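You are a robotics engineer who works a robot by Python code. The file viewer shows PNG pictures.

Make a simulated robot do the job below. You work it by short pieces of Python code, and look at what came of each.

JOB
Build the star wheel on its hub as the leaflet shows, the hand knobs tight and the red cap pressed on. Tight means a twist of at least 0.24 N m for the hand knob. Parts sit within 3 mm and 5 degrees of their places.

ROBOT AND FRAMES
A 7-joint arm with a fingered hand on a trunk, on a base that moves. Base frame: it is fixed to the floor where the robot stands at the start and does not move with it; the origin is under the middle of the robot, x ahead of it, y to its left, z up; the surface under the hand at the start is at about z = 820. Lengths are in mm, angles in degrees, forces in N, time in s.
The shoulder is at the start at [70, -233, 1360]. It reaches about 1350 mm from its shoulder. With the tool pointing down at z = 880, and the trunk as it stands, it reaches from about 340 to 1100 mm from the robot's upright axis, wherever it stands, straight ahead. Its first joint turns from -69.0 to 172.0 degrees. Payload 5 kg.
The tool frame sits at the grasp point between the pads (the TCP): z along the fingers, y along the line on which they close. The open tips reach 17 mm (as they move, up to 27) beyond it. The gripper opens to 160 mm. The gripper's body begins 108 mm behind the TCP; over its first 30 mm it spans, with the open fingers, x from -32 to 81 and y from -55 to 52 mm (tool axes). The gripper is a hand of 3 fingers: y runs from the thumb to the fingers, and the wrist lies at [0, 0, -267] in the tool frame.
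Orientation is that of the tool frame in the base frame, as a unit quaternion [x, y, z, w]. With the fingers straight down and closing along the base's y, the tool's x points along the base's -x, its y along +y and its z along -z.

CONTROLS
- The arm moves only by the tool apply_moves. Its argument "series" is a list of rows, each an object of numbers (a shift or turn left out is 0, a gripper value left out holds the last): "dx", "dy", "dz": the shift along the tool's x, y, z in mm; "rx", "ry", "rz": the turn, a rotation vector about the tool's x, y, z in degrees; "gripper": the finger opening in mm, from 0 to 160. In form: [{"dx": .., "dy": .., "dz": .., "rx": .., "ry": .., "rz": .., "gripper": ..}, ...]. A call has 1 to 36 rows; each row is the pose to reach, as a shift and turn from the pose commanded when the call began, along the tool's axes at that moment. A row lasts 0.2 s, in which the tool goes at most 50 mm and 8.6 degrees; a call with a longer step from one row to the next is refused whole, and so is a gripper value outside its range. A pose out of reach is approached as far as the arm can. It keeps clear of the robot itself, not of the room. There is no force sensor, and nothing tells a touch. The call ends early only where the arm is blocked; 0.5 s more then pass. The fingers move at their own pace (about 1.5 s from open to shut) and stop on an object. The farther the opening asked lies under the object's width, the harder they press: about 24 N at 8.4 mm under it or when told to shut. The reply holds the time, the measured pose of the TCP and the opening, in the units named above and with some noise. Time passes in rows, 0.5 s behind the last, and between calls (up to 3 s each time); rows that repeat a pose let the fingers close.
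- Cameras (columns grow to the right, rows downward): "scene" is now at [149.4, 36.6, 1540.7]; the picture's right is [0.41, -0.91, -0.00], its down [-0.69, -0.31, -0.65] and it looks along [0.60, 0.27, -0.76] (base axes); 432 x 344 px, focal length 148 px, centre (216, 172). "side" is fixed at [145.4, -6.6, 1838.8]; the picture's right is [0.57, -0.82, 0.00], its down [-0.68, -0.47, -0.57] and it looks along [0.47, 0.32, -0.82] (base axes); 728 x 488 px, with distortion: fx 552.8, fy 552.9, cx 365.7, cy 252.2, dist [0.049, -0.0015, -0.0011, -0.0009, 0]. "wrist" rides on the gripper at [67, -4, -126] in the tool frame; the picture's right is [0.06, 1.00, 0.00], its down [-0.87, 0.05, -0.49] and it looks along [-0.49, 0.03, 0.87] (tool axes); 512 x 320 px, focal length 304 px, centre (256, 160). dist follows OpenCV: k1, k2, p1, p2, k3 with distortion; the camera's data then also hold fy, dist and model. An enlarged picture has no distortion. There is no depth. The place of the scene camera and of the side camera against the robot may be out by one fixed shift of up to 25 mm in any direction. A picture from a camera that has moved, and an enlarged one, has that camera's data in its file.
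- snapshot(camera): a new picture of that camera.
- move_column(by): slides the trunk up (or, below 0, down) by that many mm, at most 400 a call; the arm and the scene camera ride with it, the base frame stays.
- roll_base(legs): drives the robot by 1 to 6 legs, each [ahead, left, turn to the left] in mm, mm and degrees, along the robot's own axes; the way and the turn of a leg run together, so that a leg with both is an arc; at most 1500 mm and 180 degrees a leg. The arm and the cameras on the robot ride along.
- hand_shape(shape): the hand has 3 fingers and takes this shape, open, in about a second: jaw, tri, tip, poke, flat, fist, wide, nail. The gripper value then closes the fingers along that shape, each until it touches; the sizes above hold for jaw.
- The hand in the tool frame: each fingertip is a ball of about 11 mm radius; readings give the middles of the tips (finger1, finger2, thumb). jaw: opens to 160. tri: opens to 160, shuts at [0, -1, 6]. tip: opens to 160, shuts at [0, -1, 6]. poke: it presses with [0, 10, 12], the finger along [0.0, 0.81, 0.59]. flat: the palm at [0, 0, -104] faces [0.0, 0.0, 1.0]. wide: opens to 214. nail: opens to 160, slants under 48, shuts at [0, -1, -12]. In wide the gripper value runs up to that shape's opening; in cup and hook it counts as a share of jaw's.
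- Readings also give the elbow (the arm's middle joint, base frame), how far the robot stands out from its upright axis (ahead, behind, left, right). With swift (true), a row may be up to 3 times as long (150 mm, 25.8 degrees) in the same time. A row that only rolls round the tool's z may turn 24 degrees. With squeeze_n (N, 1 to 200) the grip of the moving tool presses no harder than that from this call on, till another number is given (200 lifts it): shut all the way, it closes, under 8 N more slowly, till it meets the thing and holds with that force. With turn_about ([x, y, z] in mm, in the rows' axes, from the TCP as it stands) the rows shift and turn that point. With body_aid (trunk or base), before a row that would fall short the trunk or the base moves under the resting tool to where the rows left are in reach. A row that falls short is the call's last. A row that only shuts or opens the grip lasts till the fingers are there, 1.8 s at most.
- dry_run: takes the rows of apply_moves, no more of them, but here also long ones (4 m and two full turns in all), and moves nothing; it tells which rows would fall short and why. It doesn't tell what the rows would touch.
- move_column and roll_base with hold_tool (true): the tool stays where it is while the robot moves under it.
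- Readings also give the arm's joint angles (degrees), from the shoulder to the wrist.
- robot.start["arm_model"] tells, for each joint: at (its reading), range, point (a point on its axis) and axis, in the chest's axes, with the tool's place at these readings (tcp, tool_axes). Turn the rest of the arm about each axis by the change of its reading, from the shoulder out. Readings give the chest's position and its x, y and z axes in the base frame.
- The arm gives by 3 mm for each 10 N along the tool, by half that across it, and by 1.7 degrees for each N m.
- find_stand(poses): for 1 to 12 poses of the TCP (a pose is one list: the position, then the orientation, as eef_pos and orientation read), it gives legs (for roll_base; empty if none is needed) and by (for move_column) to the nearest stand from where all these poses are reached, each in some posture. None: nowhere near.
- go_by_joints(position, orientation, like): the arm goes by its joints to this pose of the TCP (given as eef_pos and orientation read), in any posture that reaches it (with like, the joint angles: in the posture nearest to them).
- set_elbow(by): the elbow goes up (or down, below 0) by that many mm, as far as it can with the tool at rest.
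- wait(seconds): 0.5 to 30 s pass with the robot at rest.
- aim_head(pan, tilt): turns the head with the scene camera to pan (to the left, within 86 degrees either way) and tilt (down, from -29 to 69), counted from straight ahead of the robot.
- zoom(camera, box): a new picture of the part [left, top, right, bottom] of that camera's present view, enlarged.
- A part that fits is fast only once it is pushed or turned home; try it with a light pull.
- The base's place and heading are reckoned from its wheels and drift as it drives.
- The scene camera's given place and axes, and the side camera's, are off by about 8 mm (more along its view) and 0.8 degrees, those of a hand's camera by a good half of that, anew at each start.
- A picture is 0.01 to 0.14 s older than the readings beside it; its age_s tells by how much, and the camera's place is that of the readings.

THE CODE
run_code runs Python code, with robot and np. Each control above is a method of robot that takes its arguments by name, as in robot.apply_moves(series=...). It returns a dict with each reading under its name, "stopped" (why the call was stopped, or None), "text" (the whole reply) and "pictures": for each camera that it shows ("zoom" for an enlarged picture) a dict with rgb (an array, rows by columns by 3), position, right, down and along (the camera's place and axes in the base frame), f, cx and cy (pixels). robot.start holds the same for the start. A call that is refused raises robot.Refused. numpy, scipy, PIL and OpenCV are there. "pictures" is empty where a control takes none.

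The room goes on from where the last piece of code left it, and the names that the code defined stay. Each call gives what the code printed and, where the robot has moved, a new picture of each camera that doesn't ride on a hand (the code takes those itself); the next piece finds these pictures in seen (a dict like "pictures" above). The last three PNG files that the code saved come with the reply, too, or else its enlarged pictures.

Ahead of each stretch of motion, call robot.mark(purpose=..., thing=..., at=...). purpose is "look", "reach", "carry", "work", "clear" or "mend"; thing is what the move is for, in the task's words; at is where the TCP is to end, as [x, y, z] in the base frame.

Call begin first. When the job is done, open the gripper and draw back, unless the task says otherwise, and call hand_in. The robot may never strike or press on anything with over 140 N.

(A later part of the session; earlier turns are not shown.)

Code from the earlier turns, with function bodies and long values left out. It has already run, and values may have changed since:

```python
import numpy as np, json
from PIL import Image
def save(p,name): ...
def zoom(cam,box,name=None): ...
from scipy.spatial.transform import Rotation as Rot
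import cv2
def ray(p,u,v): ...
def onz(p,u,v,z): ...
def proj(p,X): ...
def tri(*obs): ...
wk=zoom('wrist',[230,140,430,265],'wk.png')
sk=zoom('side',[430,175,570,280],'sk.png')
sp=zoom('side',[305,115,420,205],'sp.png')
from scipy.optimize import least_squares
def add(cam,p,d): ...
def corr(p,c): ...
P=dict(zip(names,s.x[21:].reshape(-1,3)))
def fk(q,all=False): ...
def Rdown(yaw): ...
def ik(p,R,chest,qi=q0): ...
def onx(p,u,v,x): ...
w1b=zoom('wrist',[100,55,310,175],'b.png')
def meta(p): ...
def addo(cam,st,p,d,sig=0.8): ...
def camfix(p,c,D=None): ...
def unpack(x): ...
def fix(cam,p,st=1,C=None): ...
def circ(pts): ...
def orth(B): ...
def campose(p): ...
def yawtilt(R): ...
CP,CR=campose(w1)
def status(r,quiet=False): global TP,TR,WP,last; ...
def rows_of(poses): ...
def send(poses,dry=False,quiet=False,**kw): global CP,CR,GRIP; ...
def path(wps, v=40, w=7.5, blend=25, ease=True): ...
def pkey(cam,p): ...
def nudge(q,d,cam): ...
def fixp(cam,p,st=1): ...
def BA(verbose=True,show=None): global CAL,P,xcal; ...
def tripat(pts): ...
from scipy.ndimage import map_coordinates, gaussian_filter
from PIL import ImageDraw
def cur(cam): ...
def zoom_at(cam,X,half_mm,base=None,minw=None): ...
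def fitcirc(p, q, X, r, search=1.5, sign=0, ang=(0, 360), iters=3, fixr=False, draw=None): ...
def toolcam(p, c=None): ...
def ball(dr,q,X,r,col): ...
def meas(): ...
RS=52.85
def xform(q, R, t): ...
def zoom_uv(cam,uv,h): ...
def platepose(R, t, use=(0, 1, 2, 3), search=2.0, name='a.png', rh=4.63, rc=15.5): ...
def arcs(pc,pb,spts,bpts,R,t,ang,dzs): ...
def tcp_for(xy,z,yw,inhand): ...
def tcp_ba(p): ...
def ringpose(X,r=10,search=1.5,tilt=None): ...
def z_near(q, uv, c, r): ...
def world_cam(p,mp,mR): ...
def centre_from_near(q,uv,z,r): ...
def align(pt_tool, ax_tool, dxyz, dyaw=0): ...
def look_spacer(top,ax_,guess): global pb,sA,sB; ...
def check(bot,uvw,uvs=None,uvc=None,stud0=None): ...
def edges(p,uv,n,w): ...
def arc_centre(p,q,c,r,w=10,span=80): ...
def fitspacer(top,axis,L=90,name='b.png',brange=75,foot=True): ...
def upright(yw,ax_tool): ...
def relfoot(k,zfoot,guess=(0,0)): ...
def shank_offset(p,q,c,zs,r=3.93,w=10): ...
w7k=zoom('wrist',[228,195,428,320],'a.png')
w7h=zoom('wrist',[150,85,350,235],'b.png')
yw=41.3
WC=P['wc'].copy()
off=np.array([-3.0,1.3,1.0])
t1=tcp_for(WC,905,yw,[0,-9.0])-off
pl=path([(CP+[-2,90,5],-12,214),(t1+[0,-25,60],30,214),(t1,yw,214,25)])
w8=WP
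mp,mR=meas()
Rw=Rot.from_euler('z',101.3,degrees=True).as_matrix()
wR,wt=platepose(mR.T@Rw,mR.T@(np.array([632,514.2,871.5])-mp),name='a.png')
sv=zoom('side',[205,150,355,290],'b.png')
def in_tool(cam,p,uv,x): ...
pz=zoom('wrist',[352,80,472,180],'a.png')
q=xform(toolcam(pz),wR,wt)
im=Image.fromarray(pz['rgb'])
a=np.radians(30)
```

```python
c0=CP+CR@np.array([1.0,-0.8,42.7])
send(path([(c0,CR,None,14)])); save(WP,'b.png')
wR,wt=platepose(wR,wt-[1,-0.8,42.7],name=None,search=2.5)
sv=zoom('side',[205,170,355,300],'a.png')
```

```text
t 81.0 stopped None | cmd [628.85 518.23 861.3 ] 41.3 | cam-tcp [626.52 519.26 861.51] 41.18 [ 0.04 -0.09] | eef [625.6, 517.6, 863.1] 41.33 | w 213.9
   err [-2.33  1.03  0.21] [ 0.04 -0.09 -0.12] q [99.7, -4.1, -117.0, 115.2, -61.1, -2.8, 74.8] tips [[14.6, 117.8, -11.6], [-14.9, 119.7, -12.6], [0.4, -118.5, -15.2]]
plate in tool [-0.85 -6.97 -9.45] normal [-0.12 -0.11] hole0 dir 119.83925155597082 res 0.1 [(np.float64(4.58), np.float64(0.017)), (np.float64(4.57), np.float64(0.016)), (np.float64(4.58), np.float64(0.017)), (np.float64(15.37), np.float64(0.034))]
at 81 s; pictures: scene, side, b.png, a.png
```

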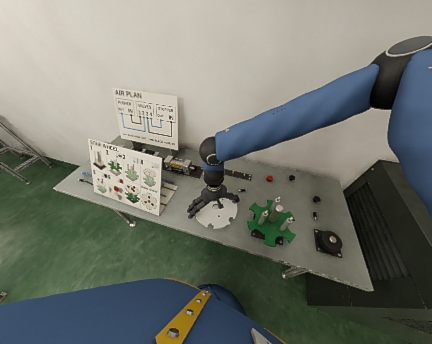

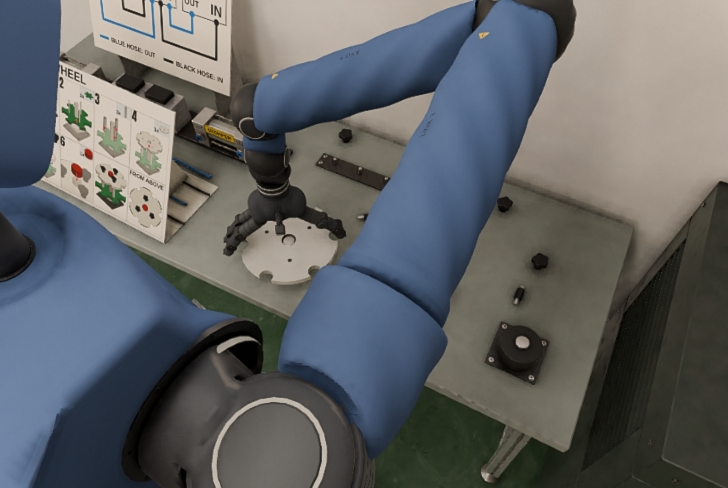

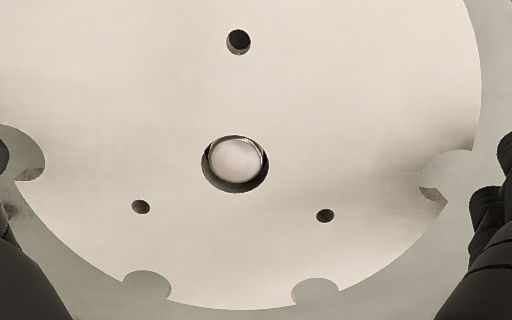

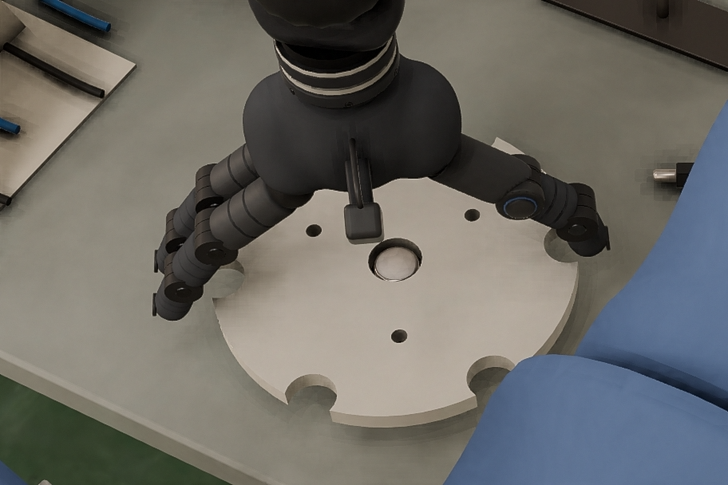

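```python
c0=CP+CR@np.array([-0.4,0.6,-0.6])
send([(c0,CR,204.),(c0,CR,196.),(c0,CR,178.)],squeeze_n=25); save(WP,'b.png')
wR,wt=platepose(wR,wt,name=None,search=3); wR,wt=platepose(wR,wt,name=None,search=1.5)
sv=zoom('side',[205,170,355,300],'a.png')
```

```text
t 83.1 stopped None | cmd [628.76 518.94 861.9 ] 41.3 | cam-tcp [626.72 520.64 863.77] 41.32 [ 0.16 -0.05] | eef [625.9, 520.3, 864.4] 41.37 | w 196.1
   err [-2.03  1.7   1.87] [ 0.16 -0.05  0.02] q [99.8, -4.1, -116.8, 115.2, -61.1, -2.6, 74.8] tips [[15.3, 104.6, -4.1], [-15.1, 103.9, -3.7], [-0.7, -103.7, -3.8]]
plate in tool [ 0.2  -8.17 -7.89] normal [-0.17  0.02] hole0 dir 119.96294527266181 res 0.24 [(np.float64(4.57), np.float64(0.017)), (np.float64(4.57), np.float64(0.017)), (np.float64(4.57), np.float64(0.016)), (np.float64(15.37), np.float64(0.035))]
plate in tool [ 0.2  -8.18 -7.88] normal [-0.16  0.01] hole0 dir 119.96685741907817 res 0.12 [(np.float64(4.57), np.float64(0.017)), (np.float64(4.57), np.float64(0.016)), (np.float64(4.57), np.float64(0.017)), (np.float64(15.37), np.float64(0.034))]
at 83 s; pictures: scene, side, b.png, a.png
```

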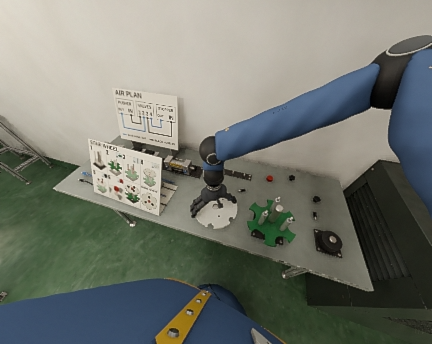

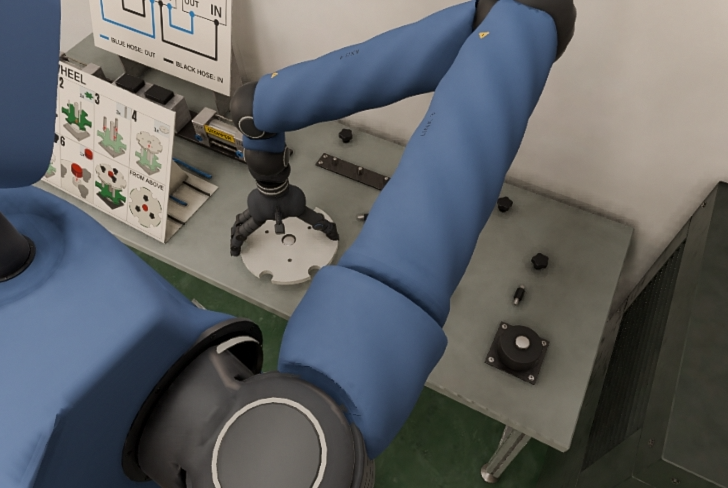

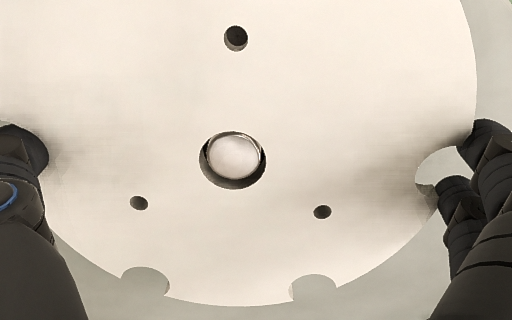

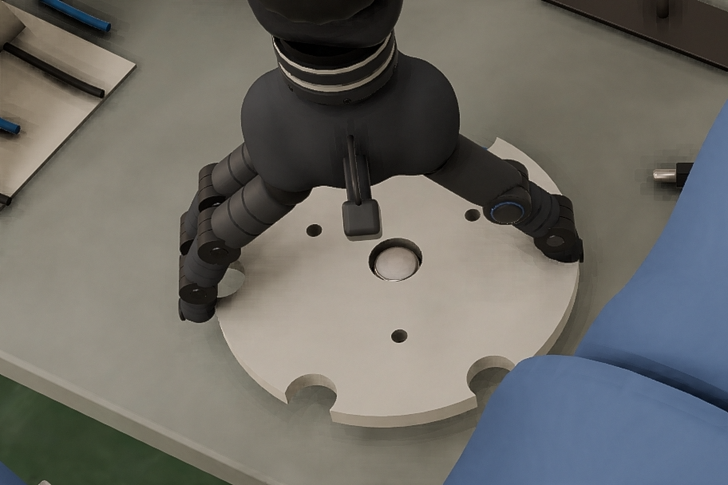

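```python
robot.mark(purpose='carry',thing='white plate',at=[658,260,978])
send(path([(CP+[0,0,14],CR,None,6)],ease=False))
wR,wt=platepose(wR,wt,name='a.png',search=2.5)
```

```text
t 84.2 stopped None | cmd [628.76 518.94 875.9 ] 41.3 | cam-tcp [626.53 521.26 877.32] 41.2 [ 0.12 -0.15] | eef [625.6, 521.0, 877.0] 41.37 | w 195.3
   err [-2.22  2.32  1.42] [ 0.12 -0.15 -0.1 ] q [101.5, -4.0, -115.9, 116.1, -61.2, -1.2, 75.7] tips [[15.3, 104.6, -4.1], [-15.4, 103.9, -2.5], [-0.7, -103.7, -3.8]]
plate in tool [ 0.18 -8.24 -7.49] normal [-0.37  0.03] hole0 dir 119.97336374839033 res 0.19 [(np.float64(4.57), np.float64(0.017)), (np.float64(4.57), np.float64(0.017)), (np.float64(4.57), np.float64(0.017)), (np.float64(15.38), np.float64(0.047))]
at 84 s; pictures: scene, side, a.png
```

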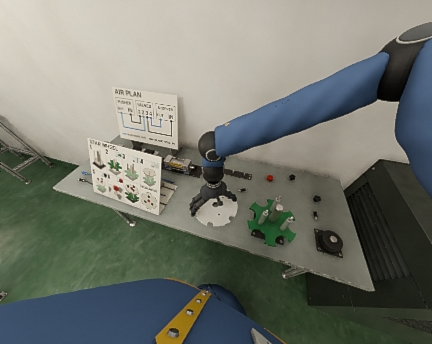

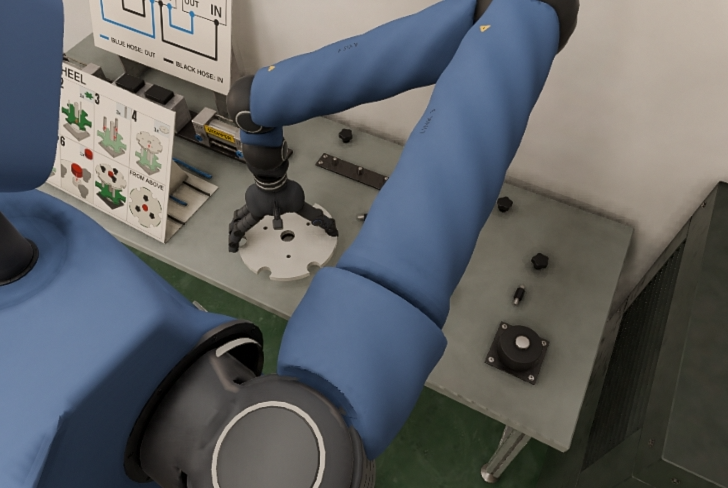

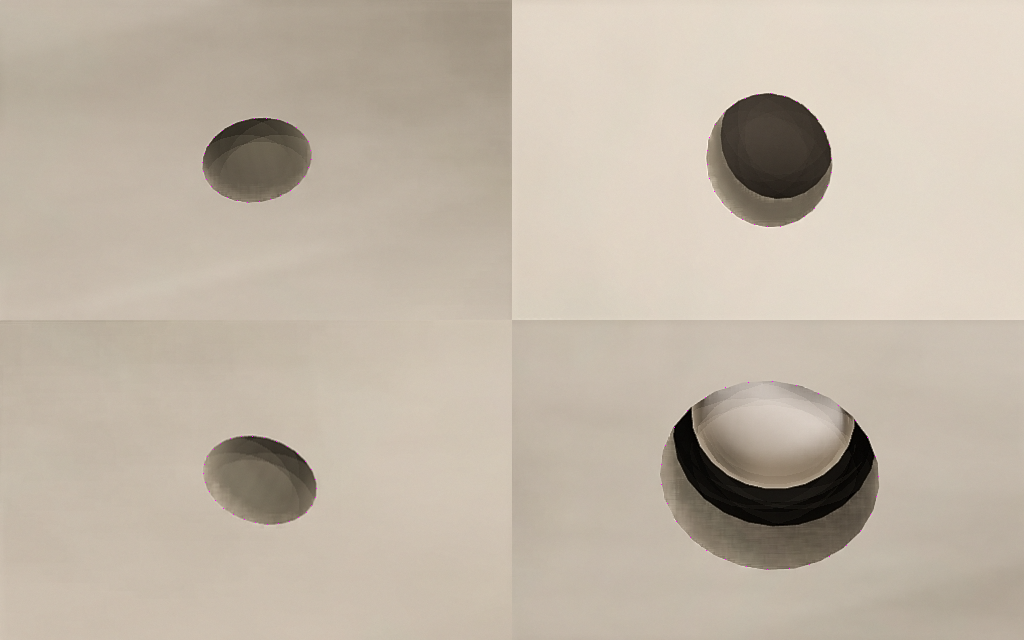

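```python
HUB=np.array([665.0,256.3]); yw=67.45; off=np.array([-2.7,1.3,1.4])
hov=tcp_for(HUB,1013.0,yw,wt)-off
send(path([(CP+[2,-15,75],44,None,30),(CP+[8,-75,150],51,None,32),(hov+[-6,50,20],yw-2,None,34),(hov+[-1,5,12],yw,None,25),(hov,yw,None,8)])); save(WP,'c.png')
wR,wt=platepose(wR,wt,name=None,search=2.0)
qb=xform(toolcam(WP),wR,wt)
pc=zoom_uv('wrist',proj(qb,[0,0,-10])[0],30); pb=zoom_uv('wrist',proj(qb,[RS*np.cos(2.0944),RS*np.sin(2.0944),0])[0],20)
for p,n in((pc,'a.png'),(pb,'b.png')): Image.fromarray(p['rgb']).resize((1024,640),Image.LANCZOS).save(n)
```

```text
t 87.6 stopped None | cmd [ 660.16  258.33 1011.6 ] 67.45 | cam-tcp [ 657.62  259.81 1012.79] 67.47 [-0.06  0.11] | eef [657.3, 258.4, 1013.2] 67.41 | w 196.0
   err [-2.54  1.48  1.19] [-0.06  0.11  0.02] q [115.3, 26.9, -117.1, 135.3, -64.1, 5.5, 36.5] tips [[14.3, 104.1, -3.0], [-15.4, 103.9, -2.5], [-0.7, -103.7, -3.8]]
plate in tool [ 0.12 -8.73 -7.52] normal [-0.56  0.3 ] hole0 dir 119.98987799136148 res 0.23 [(np.float64(4.56), np.float64(0.017)), (np.float64(4.57), np.float64(0.016)), (np.float64(4.57), np.float64(0.017)), (np.float64(15.38), np.float64(0.034))]
at 88 s; pictures: scene, side, c.png, a.png, b.png
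```

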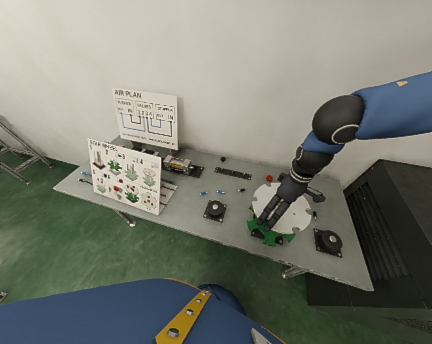

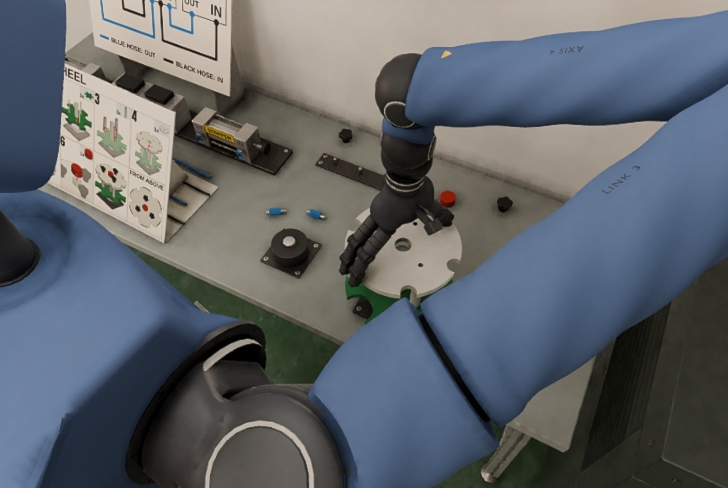

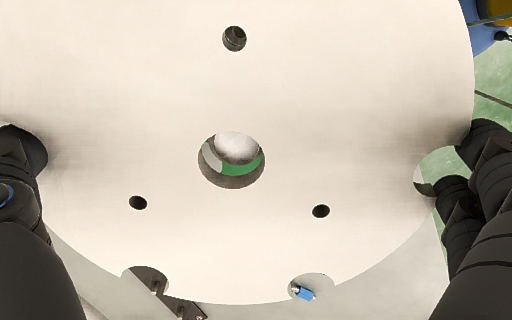

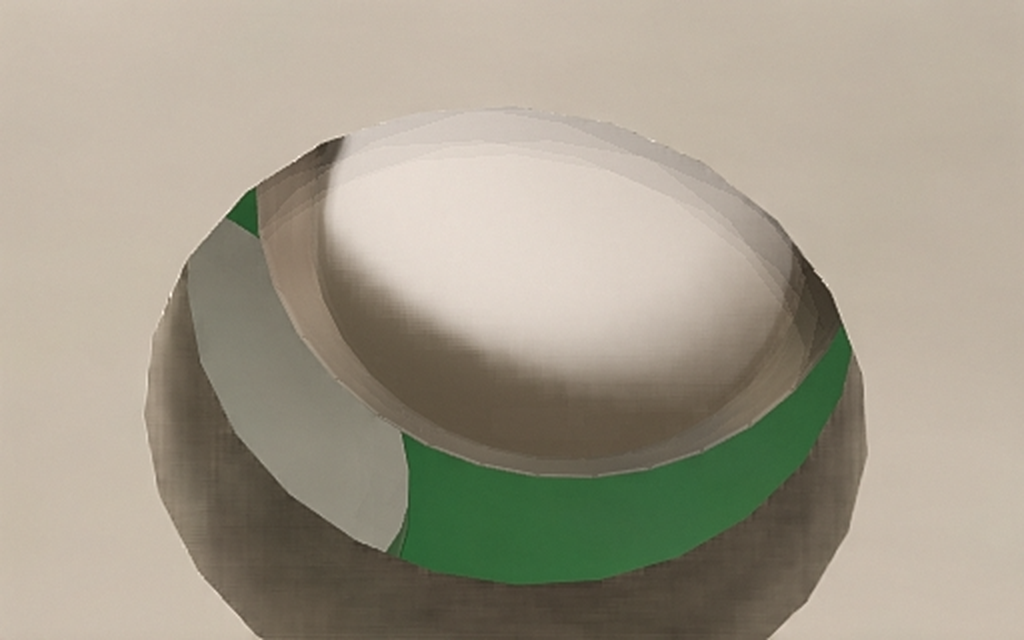

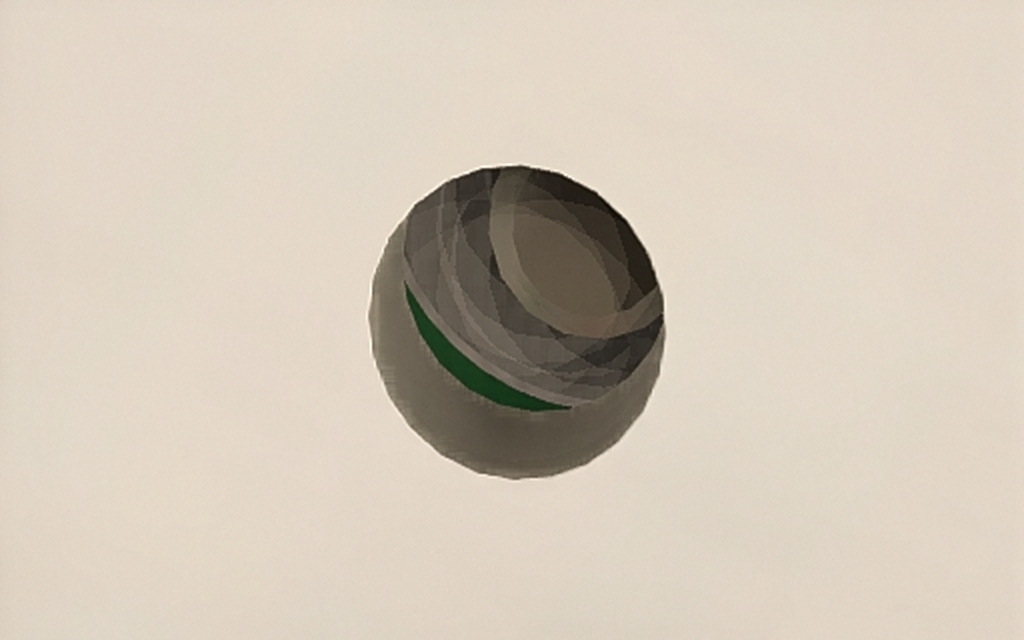

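```python
spts=[(331,170),(318,240),(328,305),(365,368),(430,423),(510,453),(590,459),(670,443),(740,395),(785,325)]
bpts=[(522,180),(513,225),(527,272),(560,305),(600,316),(640,305)]
arcs(pc,pb,spts,bpts,wR,wt,np.radians(120),[17,18,19,20])
mp,mR=meas(); print('plate centre world',mp+mR@wt,'normal',np.degrees((mR@wR)[:2,2]),'yaw',np.degrees(np.arctan2((mR@wR)[1,0],(mR@wR)[0,0])))
qc=xform(toolcam(pc),wR,wt); c1,r1=circ([onz(qc,u/2,v/2,-21.5) for u,v in [(258,200),(272,290),(335,378),(405,432),(480,464),(570,476),(650,468),(725,440),(790,392),(838,330)]]); print((mR@wR)[:2,:2]@c1,r1)
```

```text
17 shaft off (world) [-1.27  0.5 ] 11.44 stud off [-1.6   0.41] 3.11 dist 53.05 dyaw -0.29
18 shaft off (world) [-1.04  0.97] 11.53 stud off [-1.51  0.52] 3.13 dist 53.45 dyaw -0.29
19 shaft off (world) [-0.8   1.43] 11.61 stud off [-1.43  0.62] 3.15 dist 53.84 dyaw -0.29
20 shaft off (world) [-0.57  1.9 ] 11.69 stud off [-1.35  0.73] 3.17 dist 54.23 dyaw -0.29
plate centre world [ 665.49  255.65 1020.5 ] normal [0.04 0.69] yaw 127.45079568861073
[-1.13  0.66] 14.883862453039802
at 88 s; pictures: none, as the robot has not moved
```

```python
p_,R_=align(wt,-wR[:,2],[-1.15,0.6,-3],dyaw=-0.15)
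send(path([(p_,R_,None,3),(p_+[0,0,-16],R_,None,4)],w=1,ease=False)); save(WP,'a.png')
```

```text
t 89.2 stopped None | cmd [659.03 259.04 992.64] 67.3 | cam-tcp [657.02 260.86 994.63] 67.51 [ 0.78 -0.14] | eef [656.0, 259.3, 994.6] 67.41 | w 196.0
   err [-2.    1.82  1.99] [ 0.08 -0.1   0.21] q [113.7, 26.8, -118.1, 135.1, -63.1, 3.1, 36.1] tips [[15.4, 103.0, -2.8], [-15.4, 103.9, -2.5], [1.3, -104.6, -4.5]]
at 89 s; pictures: scene, side, a.png
```

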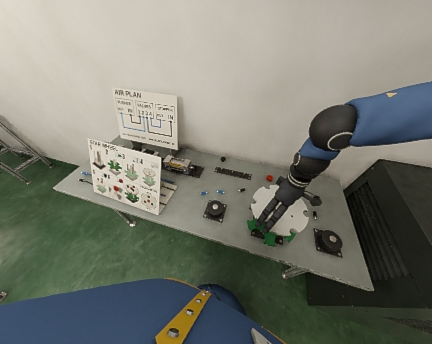

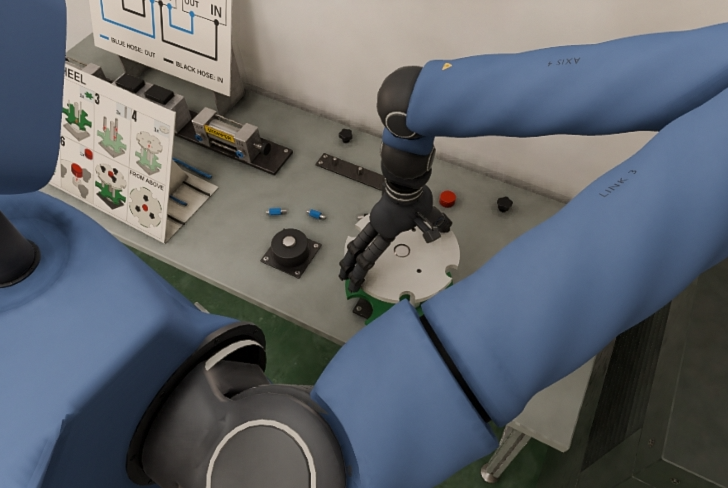

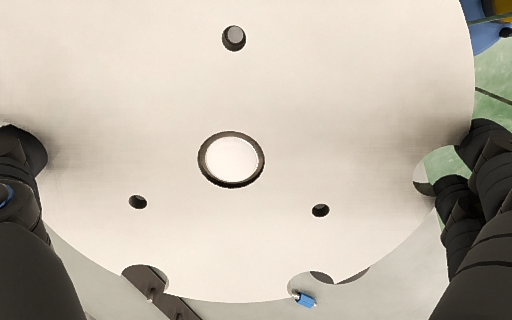

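```python
send(path([(CP+[0,0,-17.5],CR,None,5)],ease=False)); save(WP,'a.png')
sv=zoom_at('side',[665,256,985],110); save(sv,'b.png')
```

```text
t 90.3 stopped None | cmd [659.03 259.04 975.14] 67.3 | cam-tcp [658.16 260.81 978.47] 67.6 [ 0.74 -0.11] | eef [657.5, 261.3, 977.9] 67.57 | w 195.9
   err [-0.87  1.78  3.33] [ 0.05 -0.07  0.3 ] q [112.1, 26.7, -118.8, 134.6, -62.9, 1.3, 35.5] tips [[15.3, 103.7, -2.8], [-15.4, 103.9, -2.5], [-0.7, -104.3, -4.3]]
at 90 s; pictures: scene, side, a.png, b.png
```

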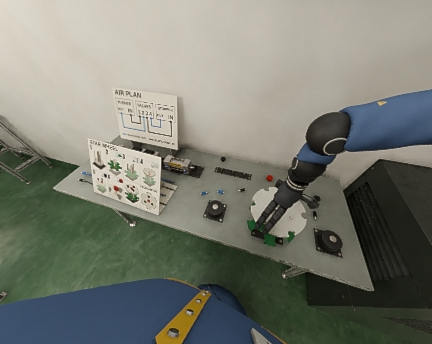

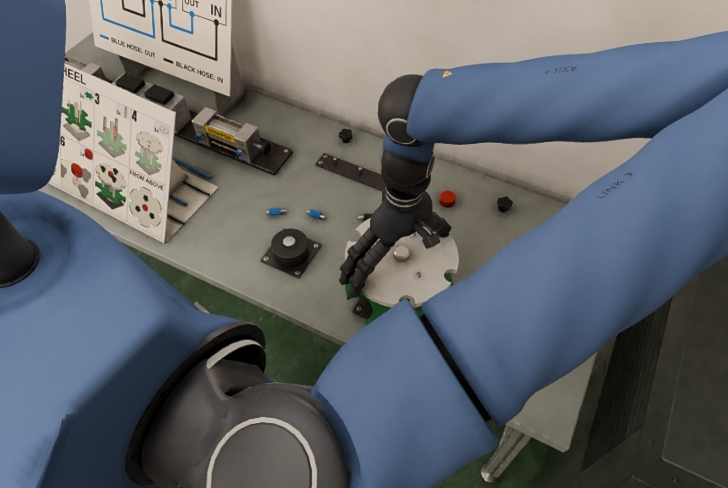

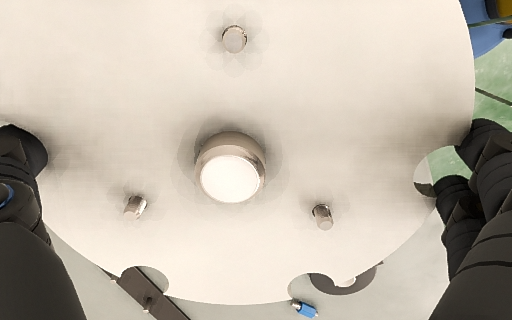

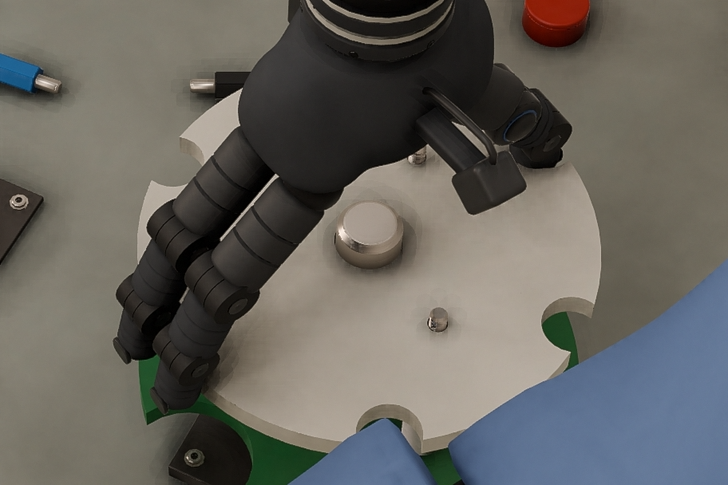

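```python
robot.mark(purpose='clear',thing='white plate',at=[659,259,1045])
send([(CP,CR,212.)]+path([(CP+[0,0,20],CR,None,15),(CP+[0,0,70],CR,None,30)],ease=False)); w9=WP; save(WP,'c.png')
addo('wrist',1,w7h,{'At':(280,63),'St':(247.5,222),'Bt':(99.5,257),'Ct':(362,294.5)},0.8)
addo('wrist',1,w7k,{'k1':(63,251),'k2':(322,230),'cap':(447,80)},2.0)
ims=[]
for k,r_ in [('At',2.8),('Bt',2.8),('Ct',2.8),('St',11.9)]:
    p=zoom_at('wrist',P[k],r_*1.6); q=fixp('wrist',p); im=Image.fromarray(p['rgb']); ims.append(np.array(im)); globals()['z9'+k]=p
Image.fromarray(np.vstack([np.hstack(ims[:2]),np.hstack(ims[2:])])).save('a.png')
kk=zoom('side',[518,240,562,282],'b.png')
```

```text
t 92.4 stopped None | cmd [ 659.03  259.04 1045.14] 67.3 | cam-tcp [ 655.76  259.71 1046.38] 67.08 [ 0.92 -0.12] | eef [654.7, 259.3, 1048.1] 67.16 | w 212.7
   err [-3.27  0.67  1.24] [ 0.23 -0.07 -0.23] q [118.4, 28.1, -115.6, 136.2, -63.9, 8.9, 37.3] tips [[15.0, 116.1, -11.0], [-14.6, 116.5, -11.1], [0.0, -117.6, -14.1]]
at 92 s; pictures: scene, side, c.png, a.png, b.png
```

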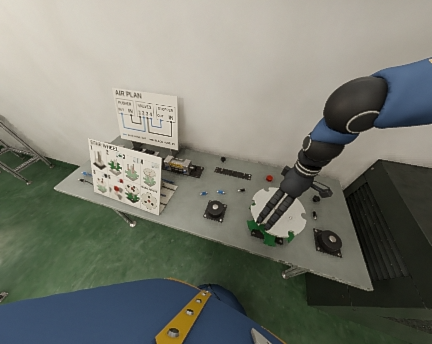

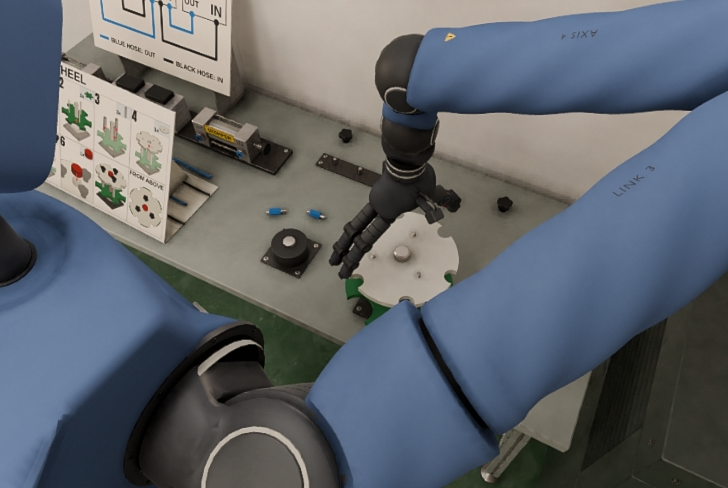

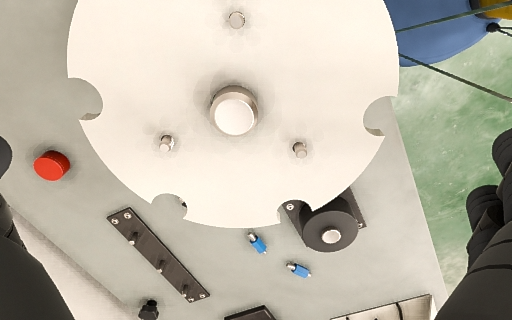

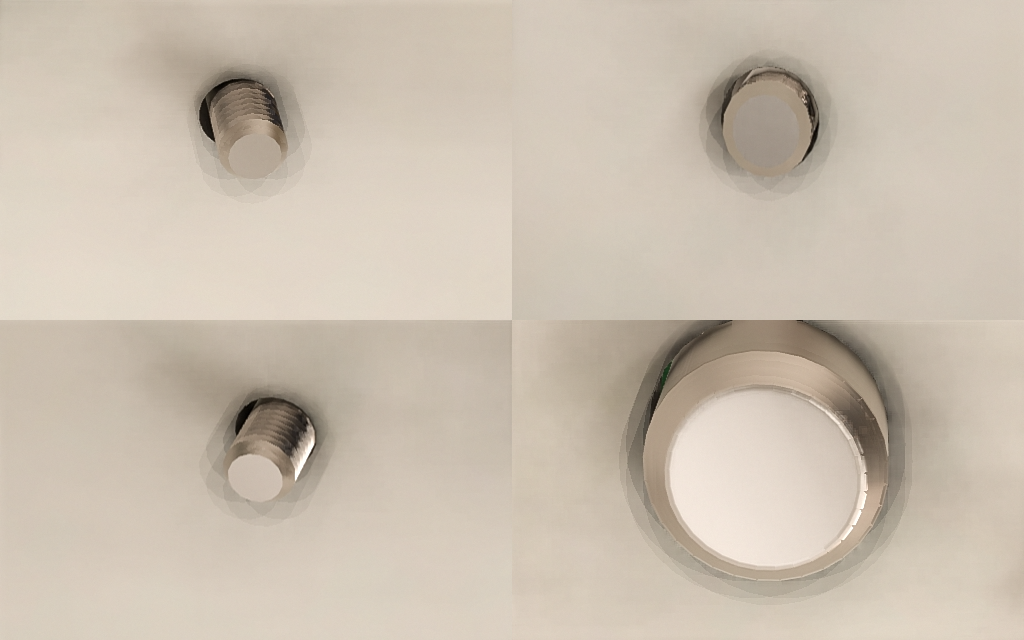

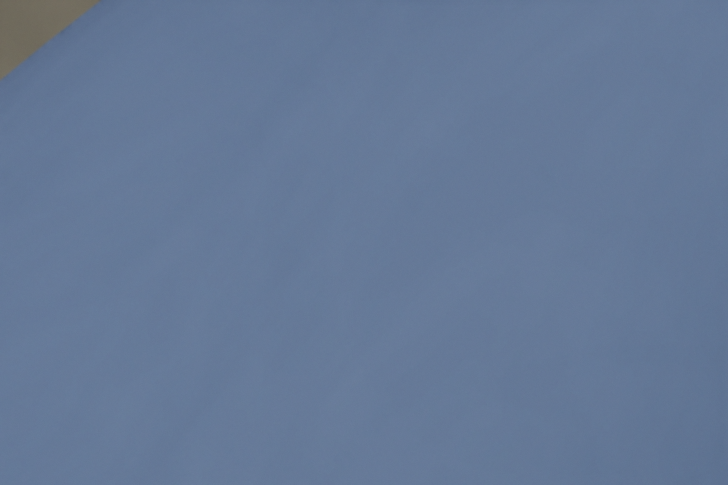

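```python
addo('wrist',1,z9At,{'At':(254.5,155.5)},1.2);addo('wrist',1,z9Bt,{'Bt':(256,131.5)},1.2);addo('wrist',1,z9Ct,{'Ct':(254.5,157.5)},1.2);addo('wrist',1,z9St,{'St':(254,157)},1.2)
BA(show=['At','Bt','Ct','St','k1','k2','k3','cap'])
# white plate rim and pockets, as it now lies
pw=zoom('wrist',[50,0,420,235]); q=fixp('wrist',pw); ZW=985.6; WPK={}
for a in (157.3,97.3,37.3,337.3):
    X=np.r_[P['St'][:2]+99.7*np.array([np.cos(np.radians(a)),np.sin(np.radians(a))]),ZW]
    p=zoom_at('wrist',X,20); o=fitcirc(p,fixp('wrist',p),X,14.4,1.2,0,ang=(a+180-80,a+180+80),fixr=True); WPK[a]=o[0]; d=o[0][:2]-P['St'][:2]; print(a,o[0],round(o[2],3),np.linalg.norm(d).round(2),np.degrees(np.arctan2(d[1],d[0])).round(2))
def darkcontour(p,uv,thr=None):
    g=gaussian_filter(p['rgb'].astype(float).mean(2),0.7); thr=thr or 62
    m=(g<thr).astype('uint8'); m=cv2.morphologyEx(m,cv2.MORPH_CLOSE,np.ones((5,5),'uint8'))
    cs,_=cv2.findContours(m,cv2.RETR_EXTERNAL,cv2.CHAIN_APPROX_NONE)
    c=max(cs,key=lambda c:cv2.pointPolygonTest(c,(float(uv[0]),float(uv[1])),True)); return c[:,0,:]+0.5
def knob_sd(q,uv,c,phi,S,R=np.eye(3)):
    r0,a,H,e,rb,L=S
    d=q['along']+((uv[:,0]-q['cx'])/q['f'])[:,None]*q['right']+((uv[:,1]-q['cy'])/q['f'])[:,None]*q['down']; d=d@R; o=(q['position']-c)@R
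    t=np.linspace(0,np.pi/2,7); zs=np.r_[-e*(1-np.sin(t))[::-1],np.linspace(-e,-H+e/2,7)[1:],-H]; ins=np.r_[e*(1-np.cos(t))[::-1],np.zeros(6),e/2]
    X=o+d[:,None,:]*((zs[None,:]-o[2])/d[:,2:3])[:,:,None]; th=np.arctan2(X[...,1],X[...,0])
    s1=(np.hypot(X[...,0],X[...,1])-(r0+a*np.cos(5*(th-phi))-ins)).min(1)
    zs=np.linspace(-H,-L,8); X=o+d[:,None,:]*((zs[None,:]-o[2])/d[:,2:3])[:,:,None]
    return np.minimum(s1,(np.hypot(X[...,0],X[...,1])-rb).min(1))
KV={'k1':[('side',0,sk),('wrist',0,wk),('wrist',1,w1b),('wrist',1,w7k)],'k2':[('side',0,sk),('wrist',0,wk),('wrist',1,w1b),('wrist',1,w7k)],'k3':[('side',0,sp)]}
KD={k:[(fixp(c,p,st),darkcontour(p,proj(fixp(c,p,st),P[k])[0],55)[::2]) for c,st,p in v] for k,v in KV.items()}
S0=np.array([15,1.5,12,2.5,8.5,23.])
best={}
for k in KV:
    best[k]=min(((np.concatenate([knob_sd(q,uv,P[k],ph,S0) for q,uv in KD[k]])**2).mean(),ph) for ph in np.radians(np.arange(0,72,4)))[1]
def f(x):
    r=[];i=6+3
    for j,k in enumerate(KV):
        for q,uv in KD[k]:
            r.append(knob_sd(q,uv,P[k]+np.r_[x[i:i+2],0],x[6+j],x[:6]));i+=2
    return np.concatenate(r)
s=least_squares(f,np.r_[S0,[best[k] for k in KV],np.zeros(18)],loss='soft_l1',f_scale=0.3); print(s.x[:6],np.degrees(s.x[6:9])%72,s.x[9:].reshape(-1,2),np.median(np.abs(s.fun)))
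KS=s.x[:6].copy(); KPHI=dict(zip(KV,np.degrees(s.x[6:9])%72))
```

```text
cost 32.44050077842496 dof 190
side [-1.98 -0.07 -2.1  -0.33 -0.06  0.08] [3.13 2.95 5.62 0.12 0.13 0.16]
scene [ 3.36 -0.63  8.08  0.47  0.11 -0.29] [3.14 2.94 5.62 0.15 0.17 0.17]
wrist [ 2.54 -1.32 -2.63 -0.18 -0.22  0.01] [0.65 1.77 3.13 0.1  0.11 0.13]
shift [16.12 -6.71 -4.63] [4.39 3.86 5.82]
D [-1.11  0.59 -0.12] [1.49 2.04 0.14]
scene [ 149.4   36.6 1540.7] [-0.06 -0.11  0.12 -0.01 -0.01 -0.02]
scene [ 291.2  380.1 1540.4] [ 0.2  -0.   -0.17  0.01 -0.02  0.03]
wrist [ 577.6  334.1 1169. ] [-0.04 -0.27 -0.04 -0.    0.07 -0.03]
wrist [ 621.7  -92.3 1318.8] [ 0.1   0.05 -0.05 -0.02 -0.07  0.  ]
wrist [ 632.9  194.5 1171.4] [-0.23  0.52  0.64  0.03  0.02  0.02]
wrist [ 642.6  195.5 1158. ] [ 0.23  0.74  0.24  0.04 -0.03 -0.06]
wrist [ 663.8  100.8 1213.7] [ 0.15 -0.51 -0.83  0.    0.   -0.01]
wrist [ 704.5  -66.  1059.8] [ 0.19 -0.49  0.25 -0.03 -0.02  0.04]
wrist [ 762.4  244.6 1319.1] [-0.26  0.4   0.19  0.05  0.07  0.01]
wrist [ 897.6  387.1 1074.8] [-0.21 -0.37 -0.43  0.04 -0.02  0.01]
At [633.88 298.77 996.  ] [0.63 0.67 3.59]
Bt [645.49 207.97 995.98] [0.61 0.65 3.59]
Ct [718.42 263.48 996.03] [0.61 0.61 3.59]
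St [ 665.66  256.66 1000.96] [0.59 0.63 3.59]
cap [955.71 303.25 837.62] [2.02 1.08 4.38]
k1 [907.54  50.97 844.01] [1.29 1.1  3.91]
k2 [1008.35  184.31  844.01] [1.52 1.11 3.91]
k3 [984.15 617.13 844.01] [1.84 1.86 3.91]
157.3 [574.6  295.32 985.6 ] 0.03 98.93 156.99
97.3 [653.9 355.6 985.6] 0.034 99.64 96.78
37.3 [745.61 316.89 985.6 ] 0.02 100.1 36.99
337.3 [757.97 218.14 985.6 ] 0.017 100.03 -22.65
[16.42  1.57 16.6   5.8  12.02 27.95] [36.86 14.75 59.64] [[ 3.87 -1.84]
 [ 4.38  0.77]
 [ 3.01 -2.63]
 [ 5.2  -3.88]
 [ 3.92 -0.32]
 [ 4.36  2.78]
 [ 3.5  -0.63]
 [ 5.41 -1.52]
 [ 4.21  1.63]] 0.4876731986944183
at 92 s; pictures: 466_zoom.png, 468_zoom.png, 470_zoom.png
```

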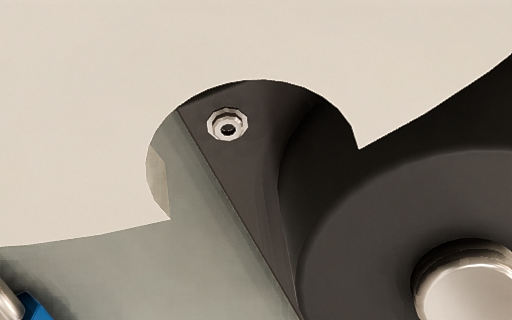

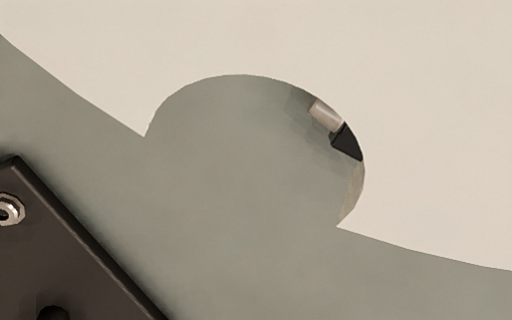

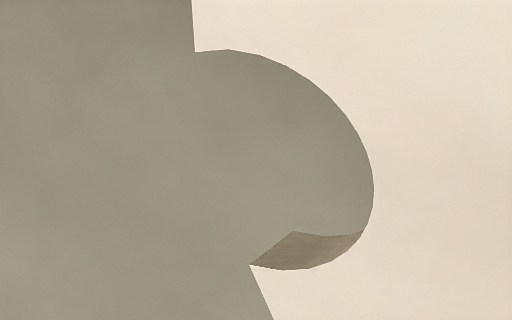

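```python
yw=162.9; off=np.array([-3.3,1.5,0.5])
t1=tcp_for([909,50.5],848,yw,[0,4.0])-off
pl=path([(CP+[105,-85,-8],105,150),(t1+[-15,15,85],150,70),(t1+[0,0,35],yw,58,30),(t1,yw,58,16)],w=8.2)
send(pl,dry=True)
robot.mark(purpose='reach',thing='hand knob',at=[910,54,846])
send(pl); save(WP,'a.png')
kz=zoom('wrist',[176,105,336,205],'b.png')
```

```text
16 every row is in reach
fingertips at the last pose, as now bent (base frame): [[891.0, -62.0, 860.0], [862.0, -53.0, 860.0], [946.0, 167.0, 863.0]]
t 96.1 stopped None | cmd [913.48  52.82 847.5 ] 162.9 | cam-tcp [911.87  55.77 848.07] 162.66 [0.15 0.11] | eef [912.0, 54.1, 849.3] 162.75 | w 56.8
   err [-1.61  2.95  0.57] [ 0.15  0.11 -0.24] q [100.2, 38.7, -124.5, 98.4, -61.2, 3.7, -104.7] tips [[15.4, 38.3, 5.6], [-14.5, 39.2, 6.7], [-0.2, -40.7, 4.6]]
at 96 s; pictures: scene, side, a.png, b.png
```

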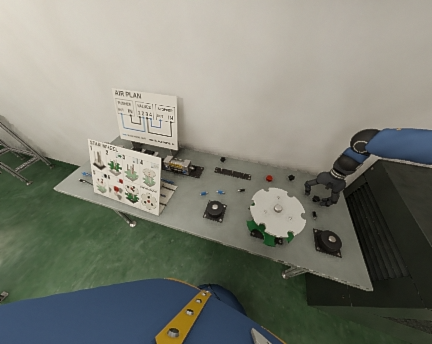

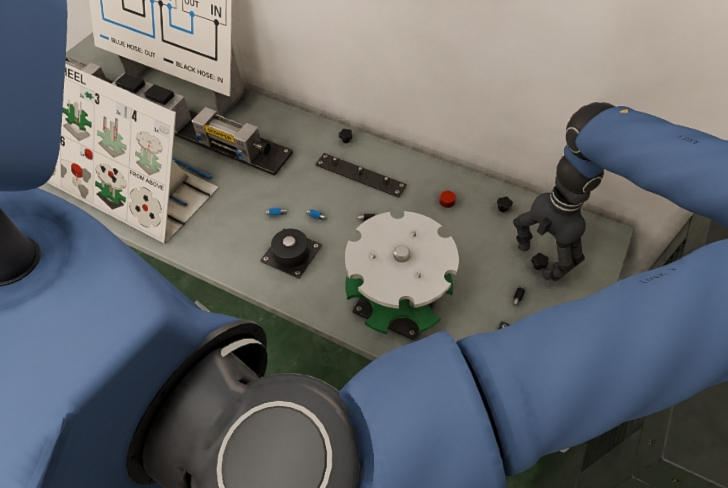

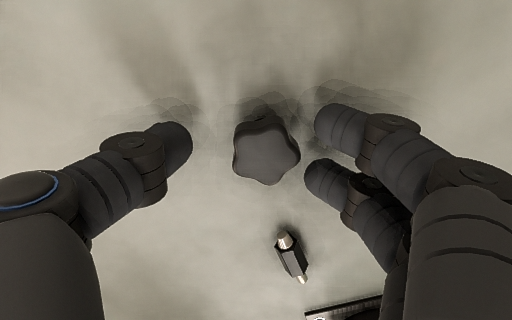

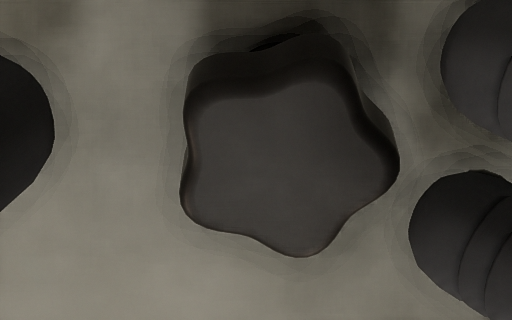

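```python
def knob_edges(p,q,c,phi,S,R=np.eye(3),w=8,n=120,sign=1):
    u0=proj(q,c+R@np.array([0,0,-S[2]/2]))[0]; d=(c-q['position'])@q['along']; sc=q['f']/d
    th=np.linspace(0,2*np.pi,n,endpoint=False); nn=np.c_[np.cos(th),np.sin(th)]; lo=np.full(n,3*sc); hi=np.full(n,32*sc)
    for i in range(14):
        m=(lo+hi)/2; ins=knob_sd(q,u0+nn*m[:,None],c,phi,S,R)<0; lo=np.where(ins,m,lo); hi=np.where(ins,hi,m)
    uv=u0+nn*lo[:,None]; im=gaussian_filter(np.log(p['rgb'].astype(float).mean(2)+15),0.8); s=np.linspace(-w,w,41); pts=uv[:,None,:]+nn[:,None,:]*s[None,:,None]
    v=map_coordinates(im,[pts[...,1]-.5,pts[...,0]-.5],order=1,mode='nearest'); g=np.gradient(v,axis=1)/(s[1]-s[0]); g=g if sign>0 else np.abs(g); k=g[:,1:-1].argmax(1)+1
    return pts[np.arange(n),k],g[np.arange(n),k],uv
mp,mR=meas()
ks=zoom_at('side',P['k1'],20); k2s=zoom_at('side',P['k2'],20); k3s=zoom_at('side',P['k3'],20)
views=[(kz,world_cam(kz,mp,mR),'k1',10),(k2s,fixp('side',k2s,1),'k2',6),(k3s,fixp('side',k3s,1),'k3',6),(w7k,fixp('wrist',w7k),'k2',4),(w7k,fixp('wrist',w7k),'k1',4),(w1b,fixp('wrist',w1b),'k1',4),(w1b,fixp('wrist',w1b),'k2',4)]
x=np.r_[14.7,1.4,13,2.5,8.5,24,np.radians([KPHI[k] for k in ('k1','k2','k3')]),np.zeros(2*len(views))]
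def unp(x,i): 
    k=views[i][2]; return P[k]+np.r_[x[9+2*i:11+2*i],0],x[6+int(k[1])-1],x[:6]
for it,ws in enumerate((2.5,2,1.2,1,0.7,0.5)):
    E=[knob_edges(p,q,*unp(x,i),w=w*ws) for i,(p,q,k,w) in enumerate(views)]
    s=least_squares(lambda x:np.concatenate([knob_sd(views[i][1],e[g>0.03],*unp(x,i))*(1 if i==0 else 0.5) for i,(e,g,_) in enumerate(E)]),x,loss='cauchy',f_scale=0.12); x=s.x
print(x[:6],np.degrees(x[6:9])%72,x[9:].reshape(-1,2),np.median(np.abs(s.fun)))
ims=[]
for i,(p,q,k,w) in enumerate(views[:4]):
    im=Image.fromarray((255*(p['rgb']/255.)**0.6).astype('uint8')); u,v=proj(q,P[k]-[0,0,8])[0]; h=26*q['f']/((P[k]-q['position'])@q['along']); sc=200/h
    im=im.transform((400,400),Image.EXTENT,(u-h,v-h,u+h,v+h),Image.BICUBIC); dr=ImageDraw.Draw(im)
    for a,b in (knob_edges(p,q,*unp(x,i))[2]-[u-h,v-h])*sc: dr.ellipse((a-1,b-1,a+1,b+1),fill=(255,0,0))
    ims.append(np.array(im))
Image.fromarray(np.hstack(ims)).save('a.png')
c1=unp(x,0)[0]; print(c1,'in tool',mR.T@(c1-mp))
```

```text
[16.25  1.67 11.15  0.68  9.4  26.11] [35.97 14.73 57.82] [[-0.94 -1.51]
 [ 1.9  -0.08]
 [ 1.88  0.85]
 [ 2.81 -0.43]
 [ 2.74 -2.  ]
 [ 1.82 -1.45]
 [ 1.69 -0.27]] 0.07954023498655616
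[906.59  49.46 844.01] in tool [-3.46  6.82  4.67]
at 96 s; pictures: a.png
```

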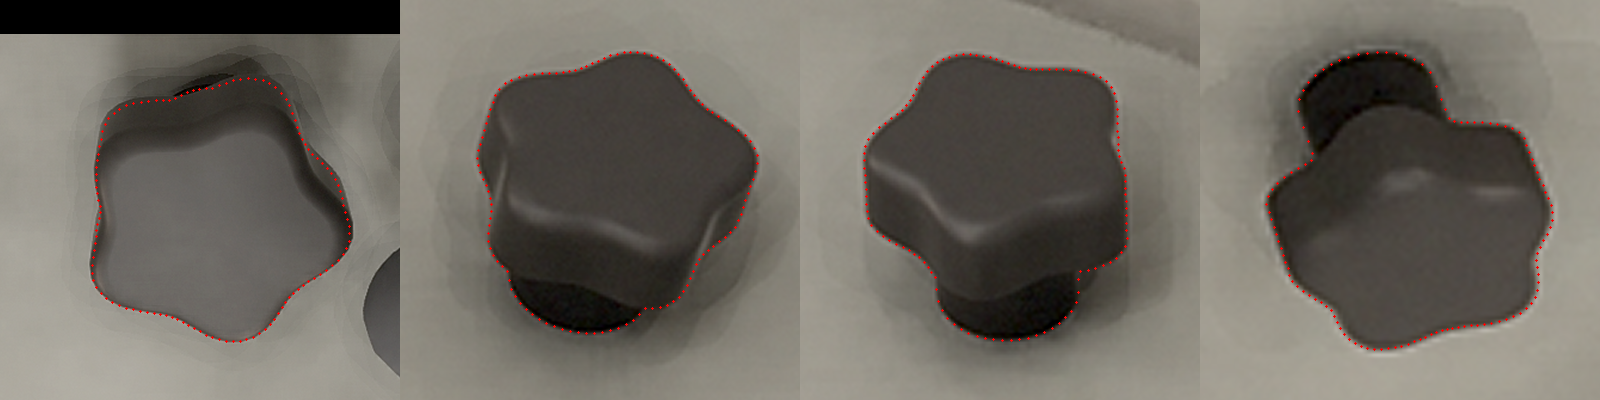

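```python
views.append((ks,fixp('side',ks,1),'k1',6))
views.append((sk,fixp('side',sk,0),'k1',4))
del views[-2]
x=np.r_[x[:9],2.5,np.zeros(6),np.zeros(2*len(views))]; x[3]=2
def unp(x,i):
    k=views[i][2]; j=int(k[1])-1; return P[k]+np.r_[x[10+2*j:12+2*j]+x[16+2*i:18+2*i],x[9]],x[6+j],x[:6]
x[16:18]=[0.5,-1.8]
for it,ws in enumerate((2.5,2,1.2,1,0.7,0.5,0.5)):
    E=[knob_edges(p,q,*unp(x,i),w=w*ws) for i,(p,q,k,w) in enumerate(views)]
    s=least_squares(lambda x:np.concatenate([knob_sd(views[i][1],e[g>0.025],*unp(x,i))*(1 if i==0 else 0.6) for i,(e,g,_) in enumerate(E)]+[x[16:]*0.12/0.8]),x,loss='cauchy',f_scale=0.12); x=s.x
print(x[:6],np.degrees(x[6:9])%72,'dz',x[9],x[10:16],x[16:].reshape(-1,2),np.median(np.abs(s.fun)))
ims=[]
for i,(p,q,k,w) in enumerate(views[:4]):
    im=Image.fromarray((255*(p['rgb']/255.)**0.6).astype('uint8')); u,v=proj(q,P[k]-[0,0,8])[0]; h=26*q['f']/((P[k]-q['position'])@q['along']); sc=200/h
    im=im.transform((400,400),Image.EXTENT,(u-h,v-h,u+h,v+h),Image.BICUBIC); dr=ImageDraw.Draw(im)
    for a,b in (knob_edges(p,q,*unp(x,i))[2]-[u-h,v-h])*sc: dr.ellipse((a-1,b-1,a+1,b+1),fill=(255,0,0))
    ims.append(np.array(im))
Image.fromarray(np.hstack(ims)).save('a.png')
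c1=unp(x,0)[0]; print(c1,'in tool',mR.T@(c1-mp))
KS=x[:6].copy(); KPHI=dict(zip(('k1','k2','k3'),np.degrees(x[6:9])%72)); KC={k:P[k]+np.r_[x[10+2*j:12+2*j],x[9]] for j,k in enumerate(('k1','k2','k3'))}; print(KC)
```

```text
[16.2   1.64 13.03  2.57  9.42 26.93] [35.79 14.7  58.17] dz 4.602960950696299 [ 0.12 -0.83 -1.09  0.18 -1.08 -1.38] [[ 1.08 -1.15]
 [ 0.01 -0.96]
 [ 0.   -0.  ]
 [-0.81  1.05]
 [-1.05  2.02]
 [ 0.65  0.8 ]
 [ 0.98  0.01]
 [-0.63 -0.36]] 0.0729829797337338
[908.74  48.99 848.62] in tool [-1.29  6.62  0.06]
{'k1': array([907.65,  50.14, 848.62]), 'k2': array([1007.26,  184.49,  848.61]), 'k3': array([983.07, 615.74, 848.61])}
at 96 s; pictures: a.png
```

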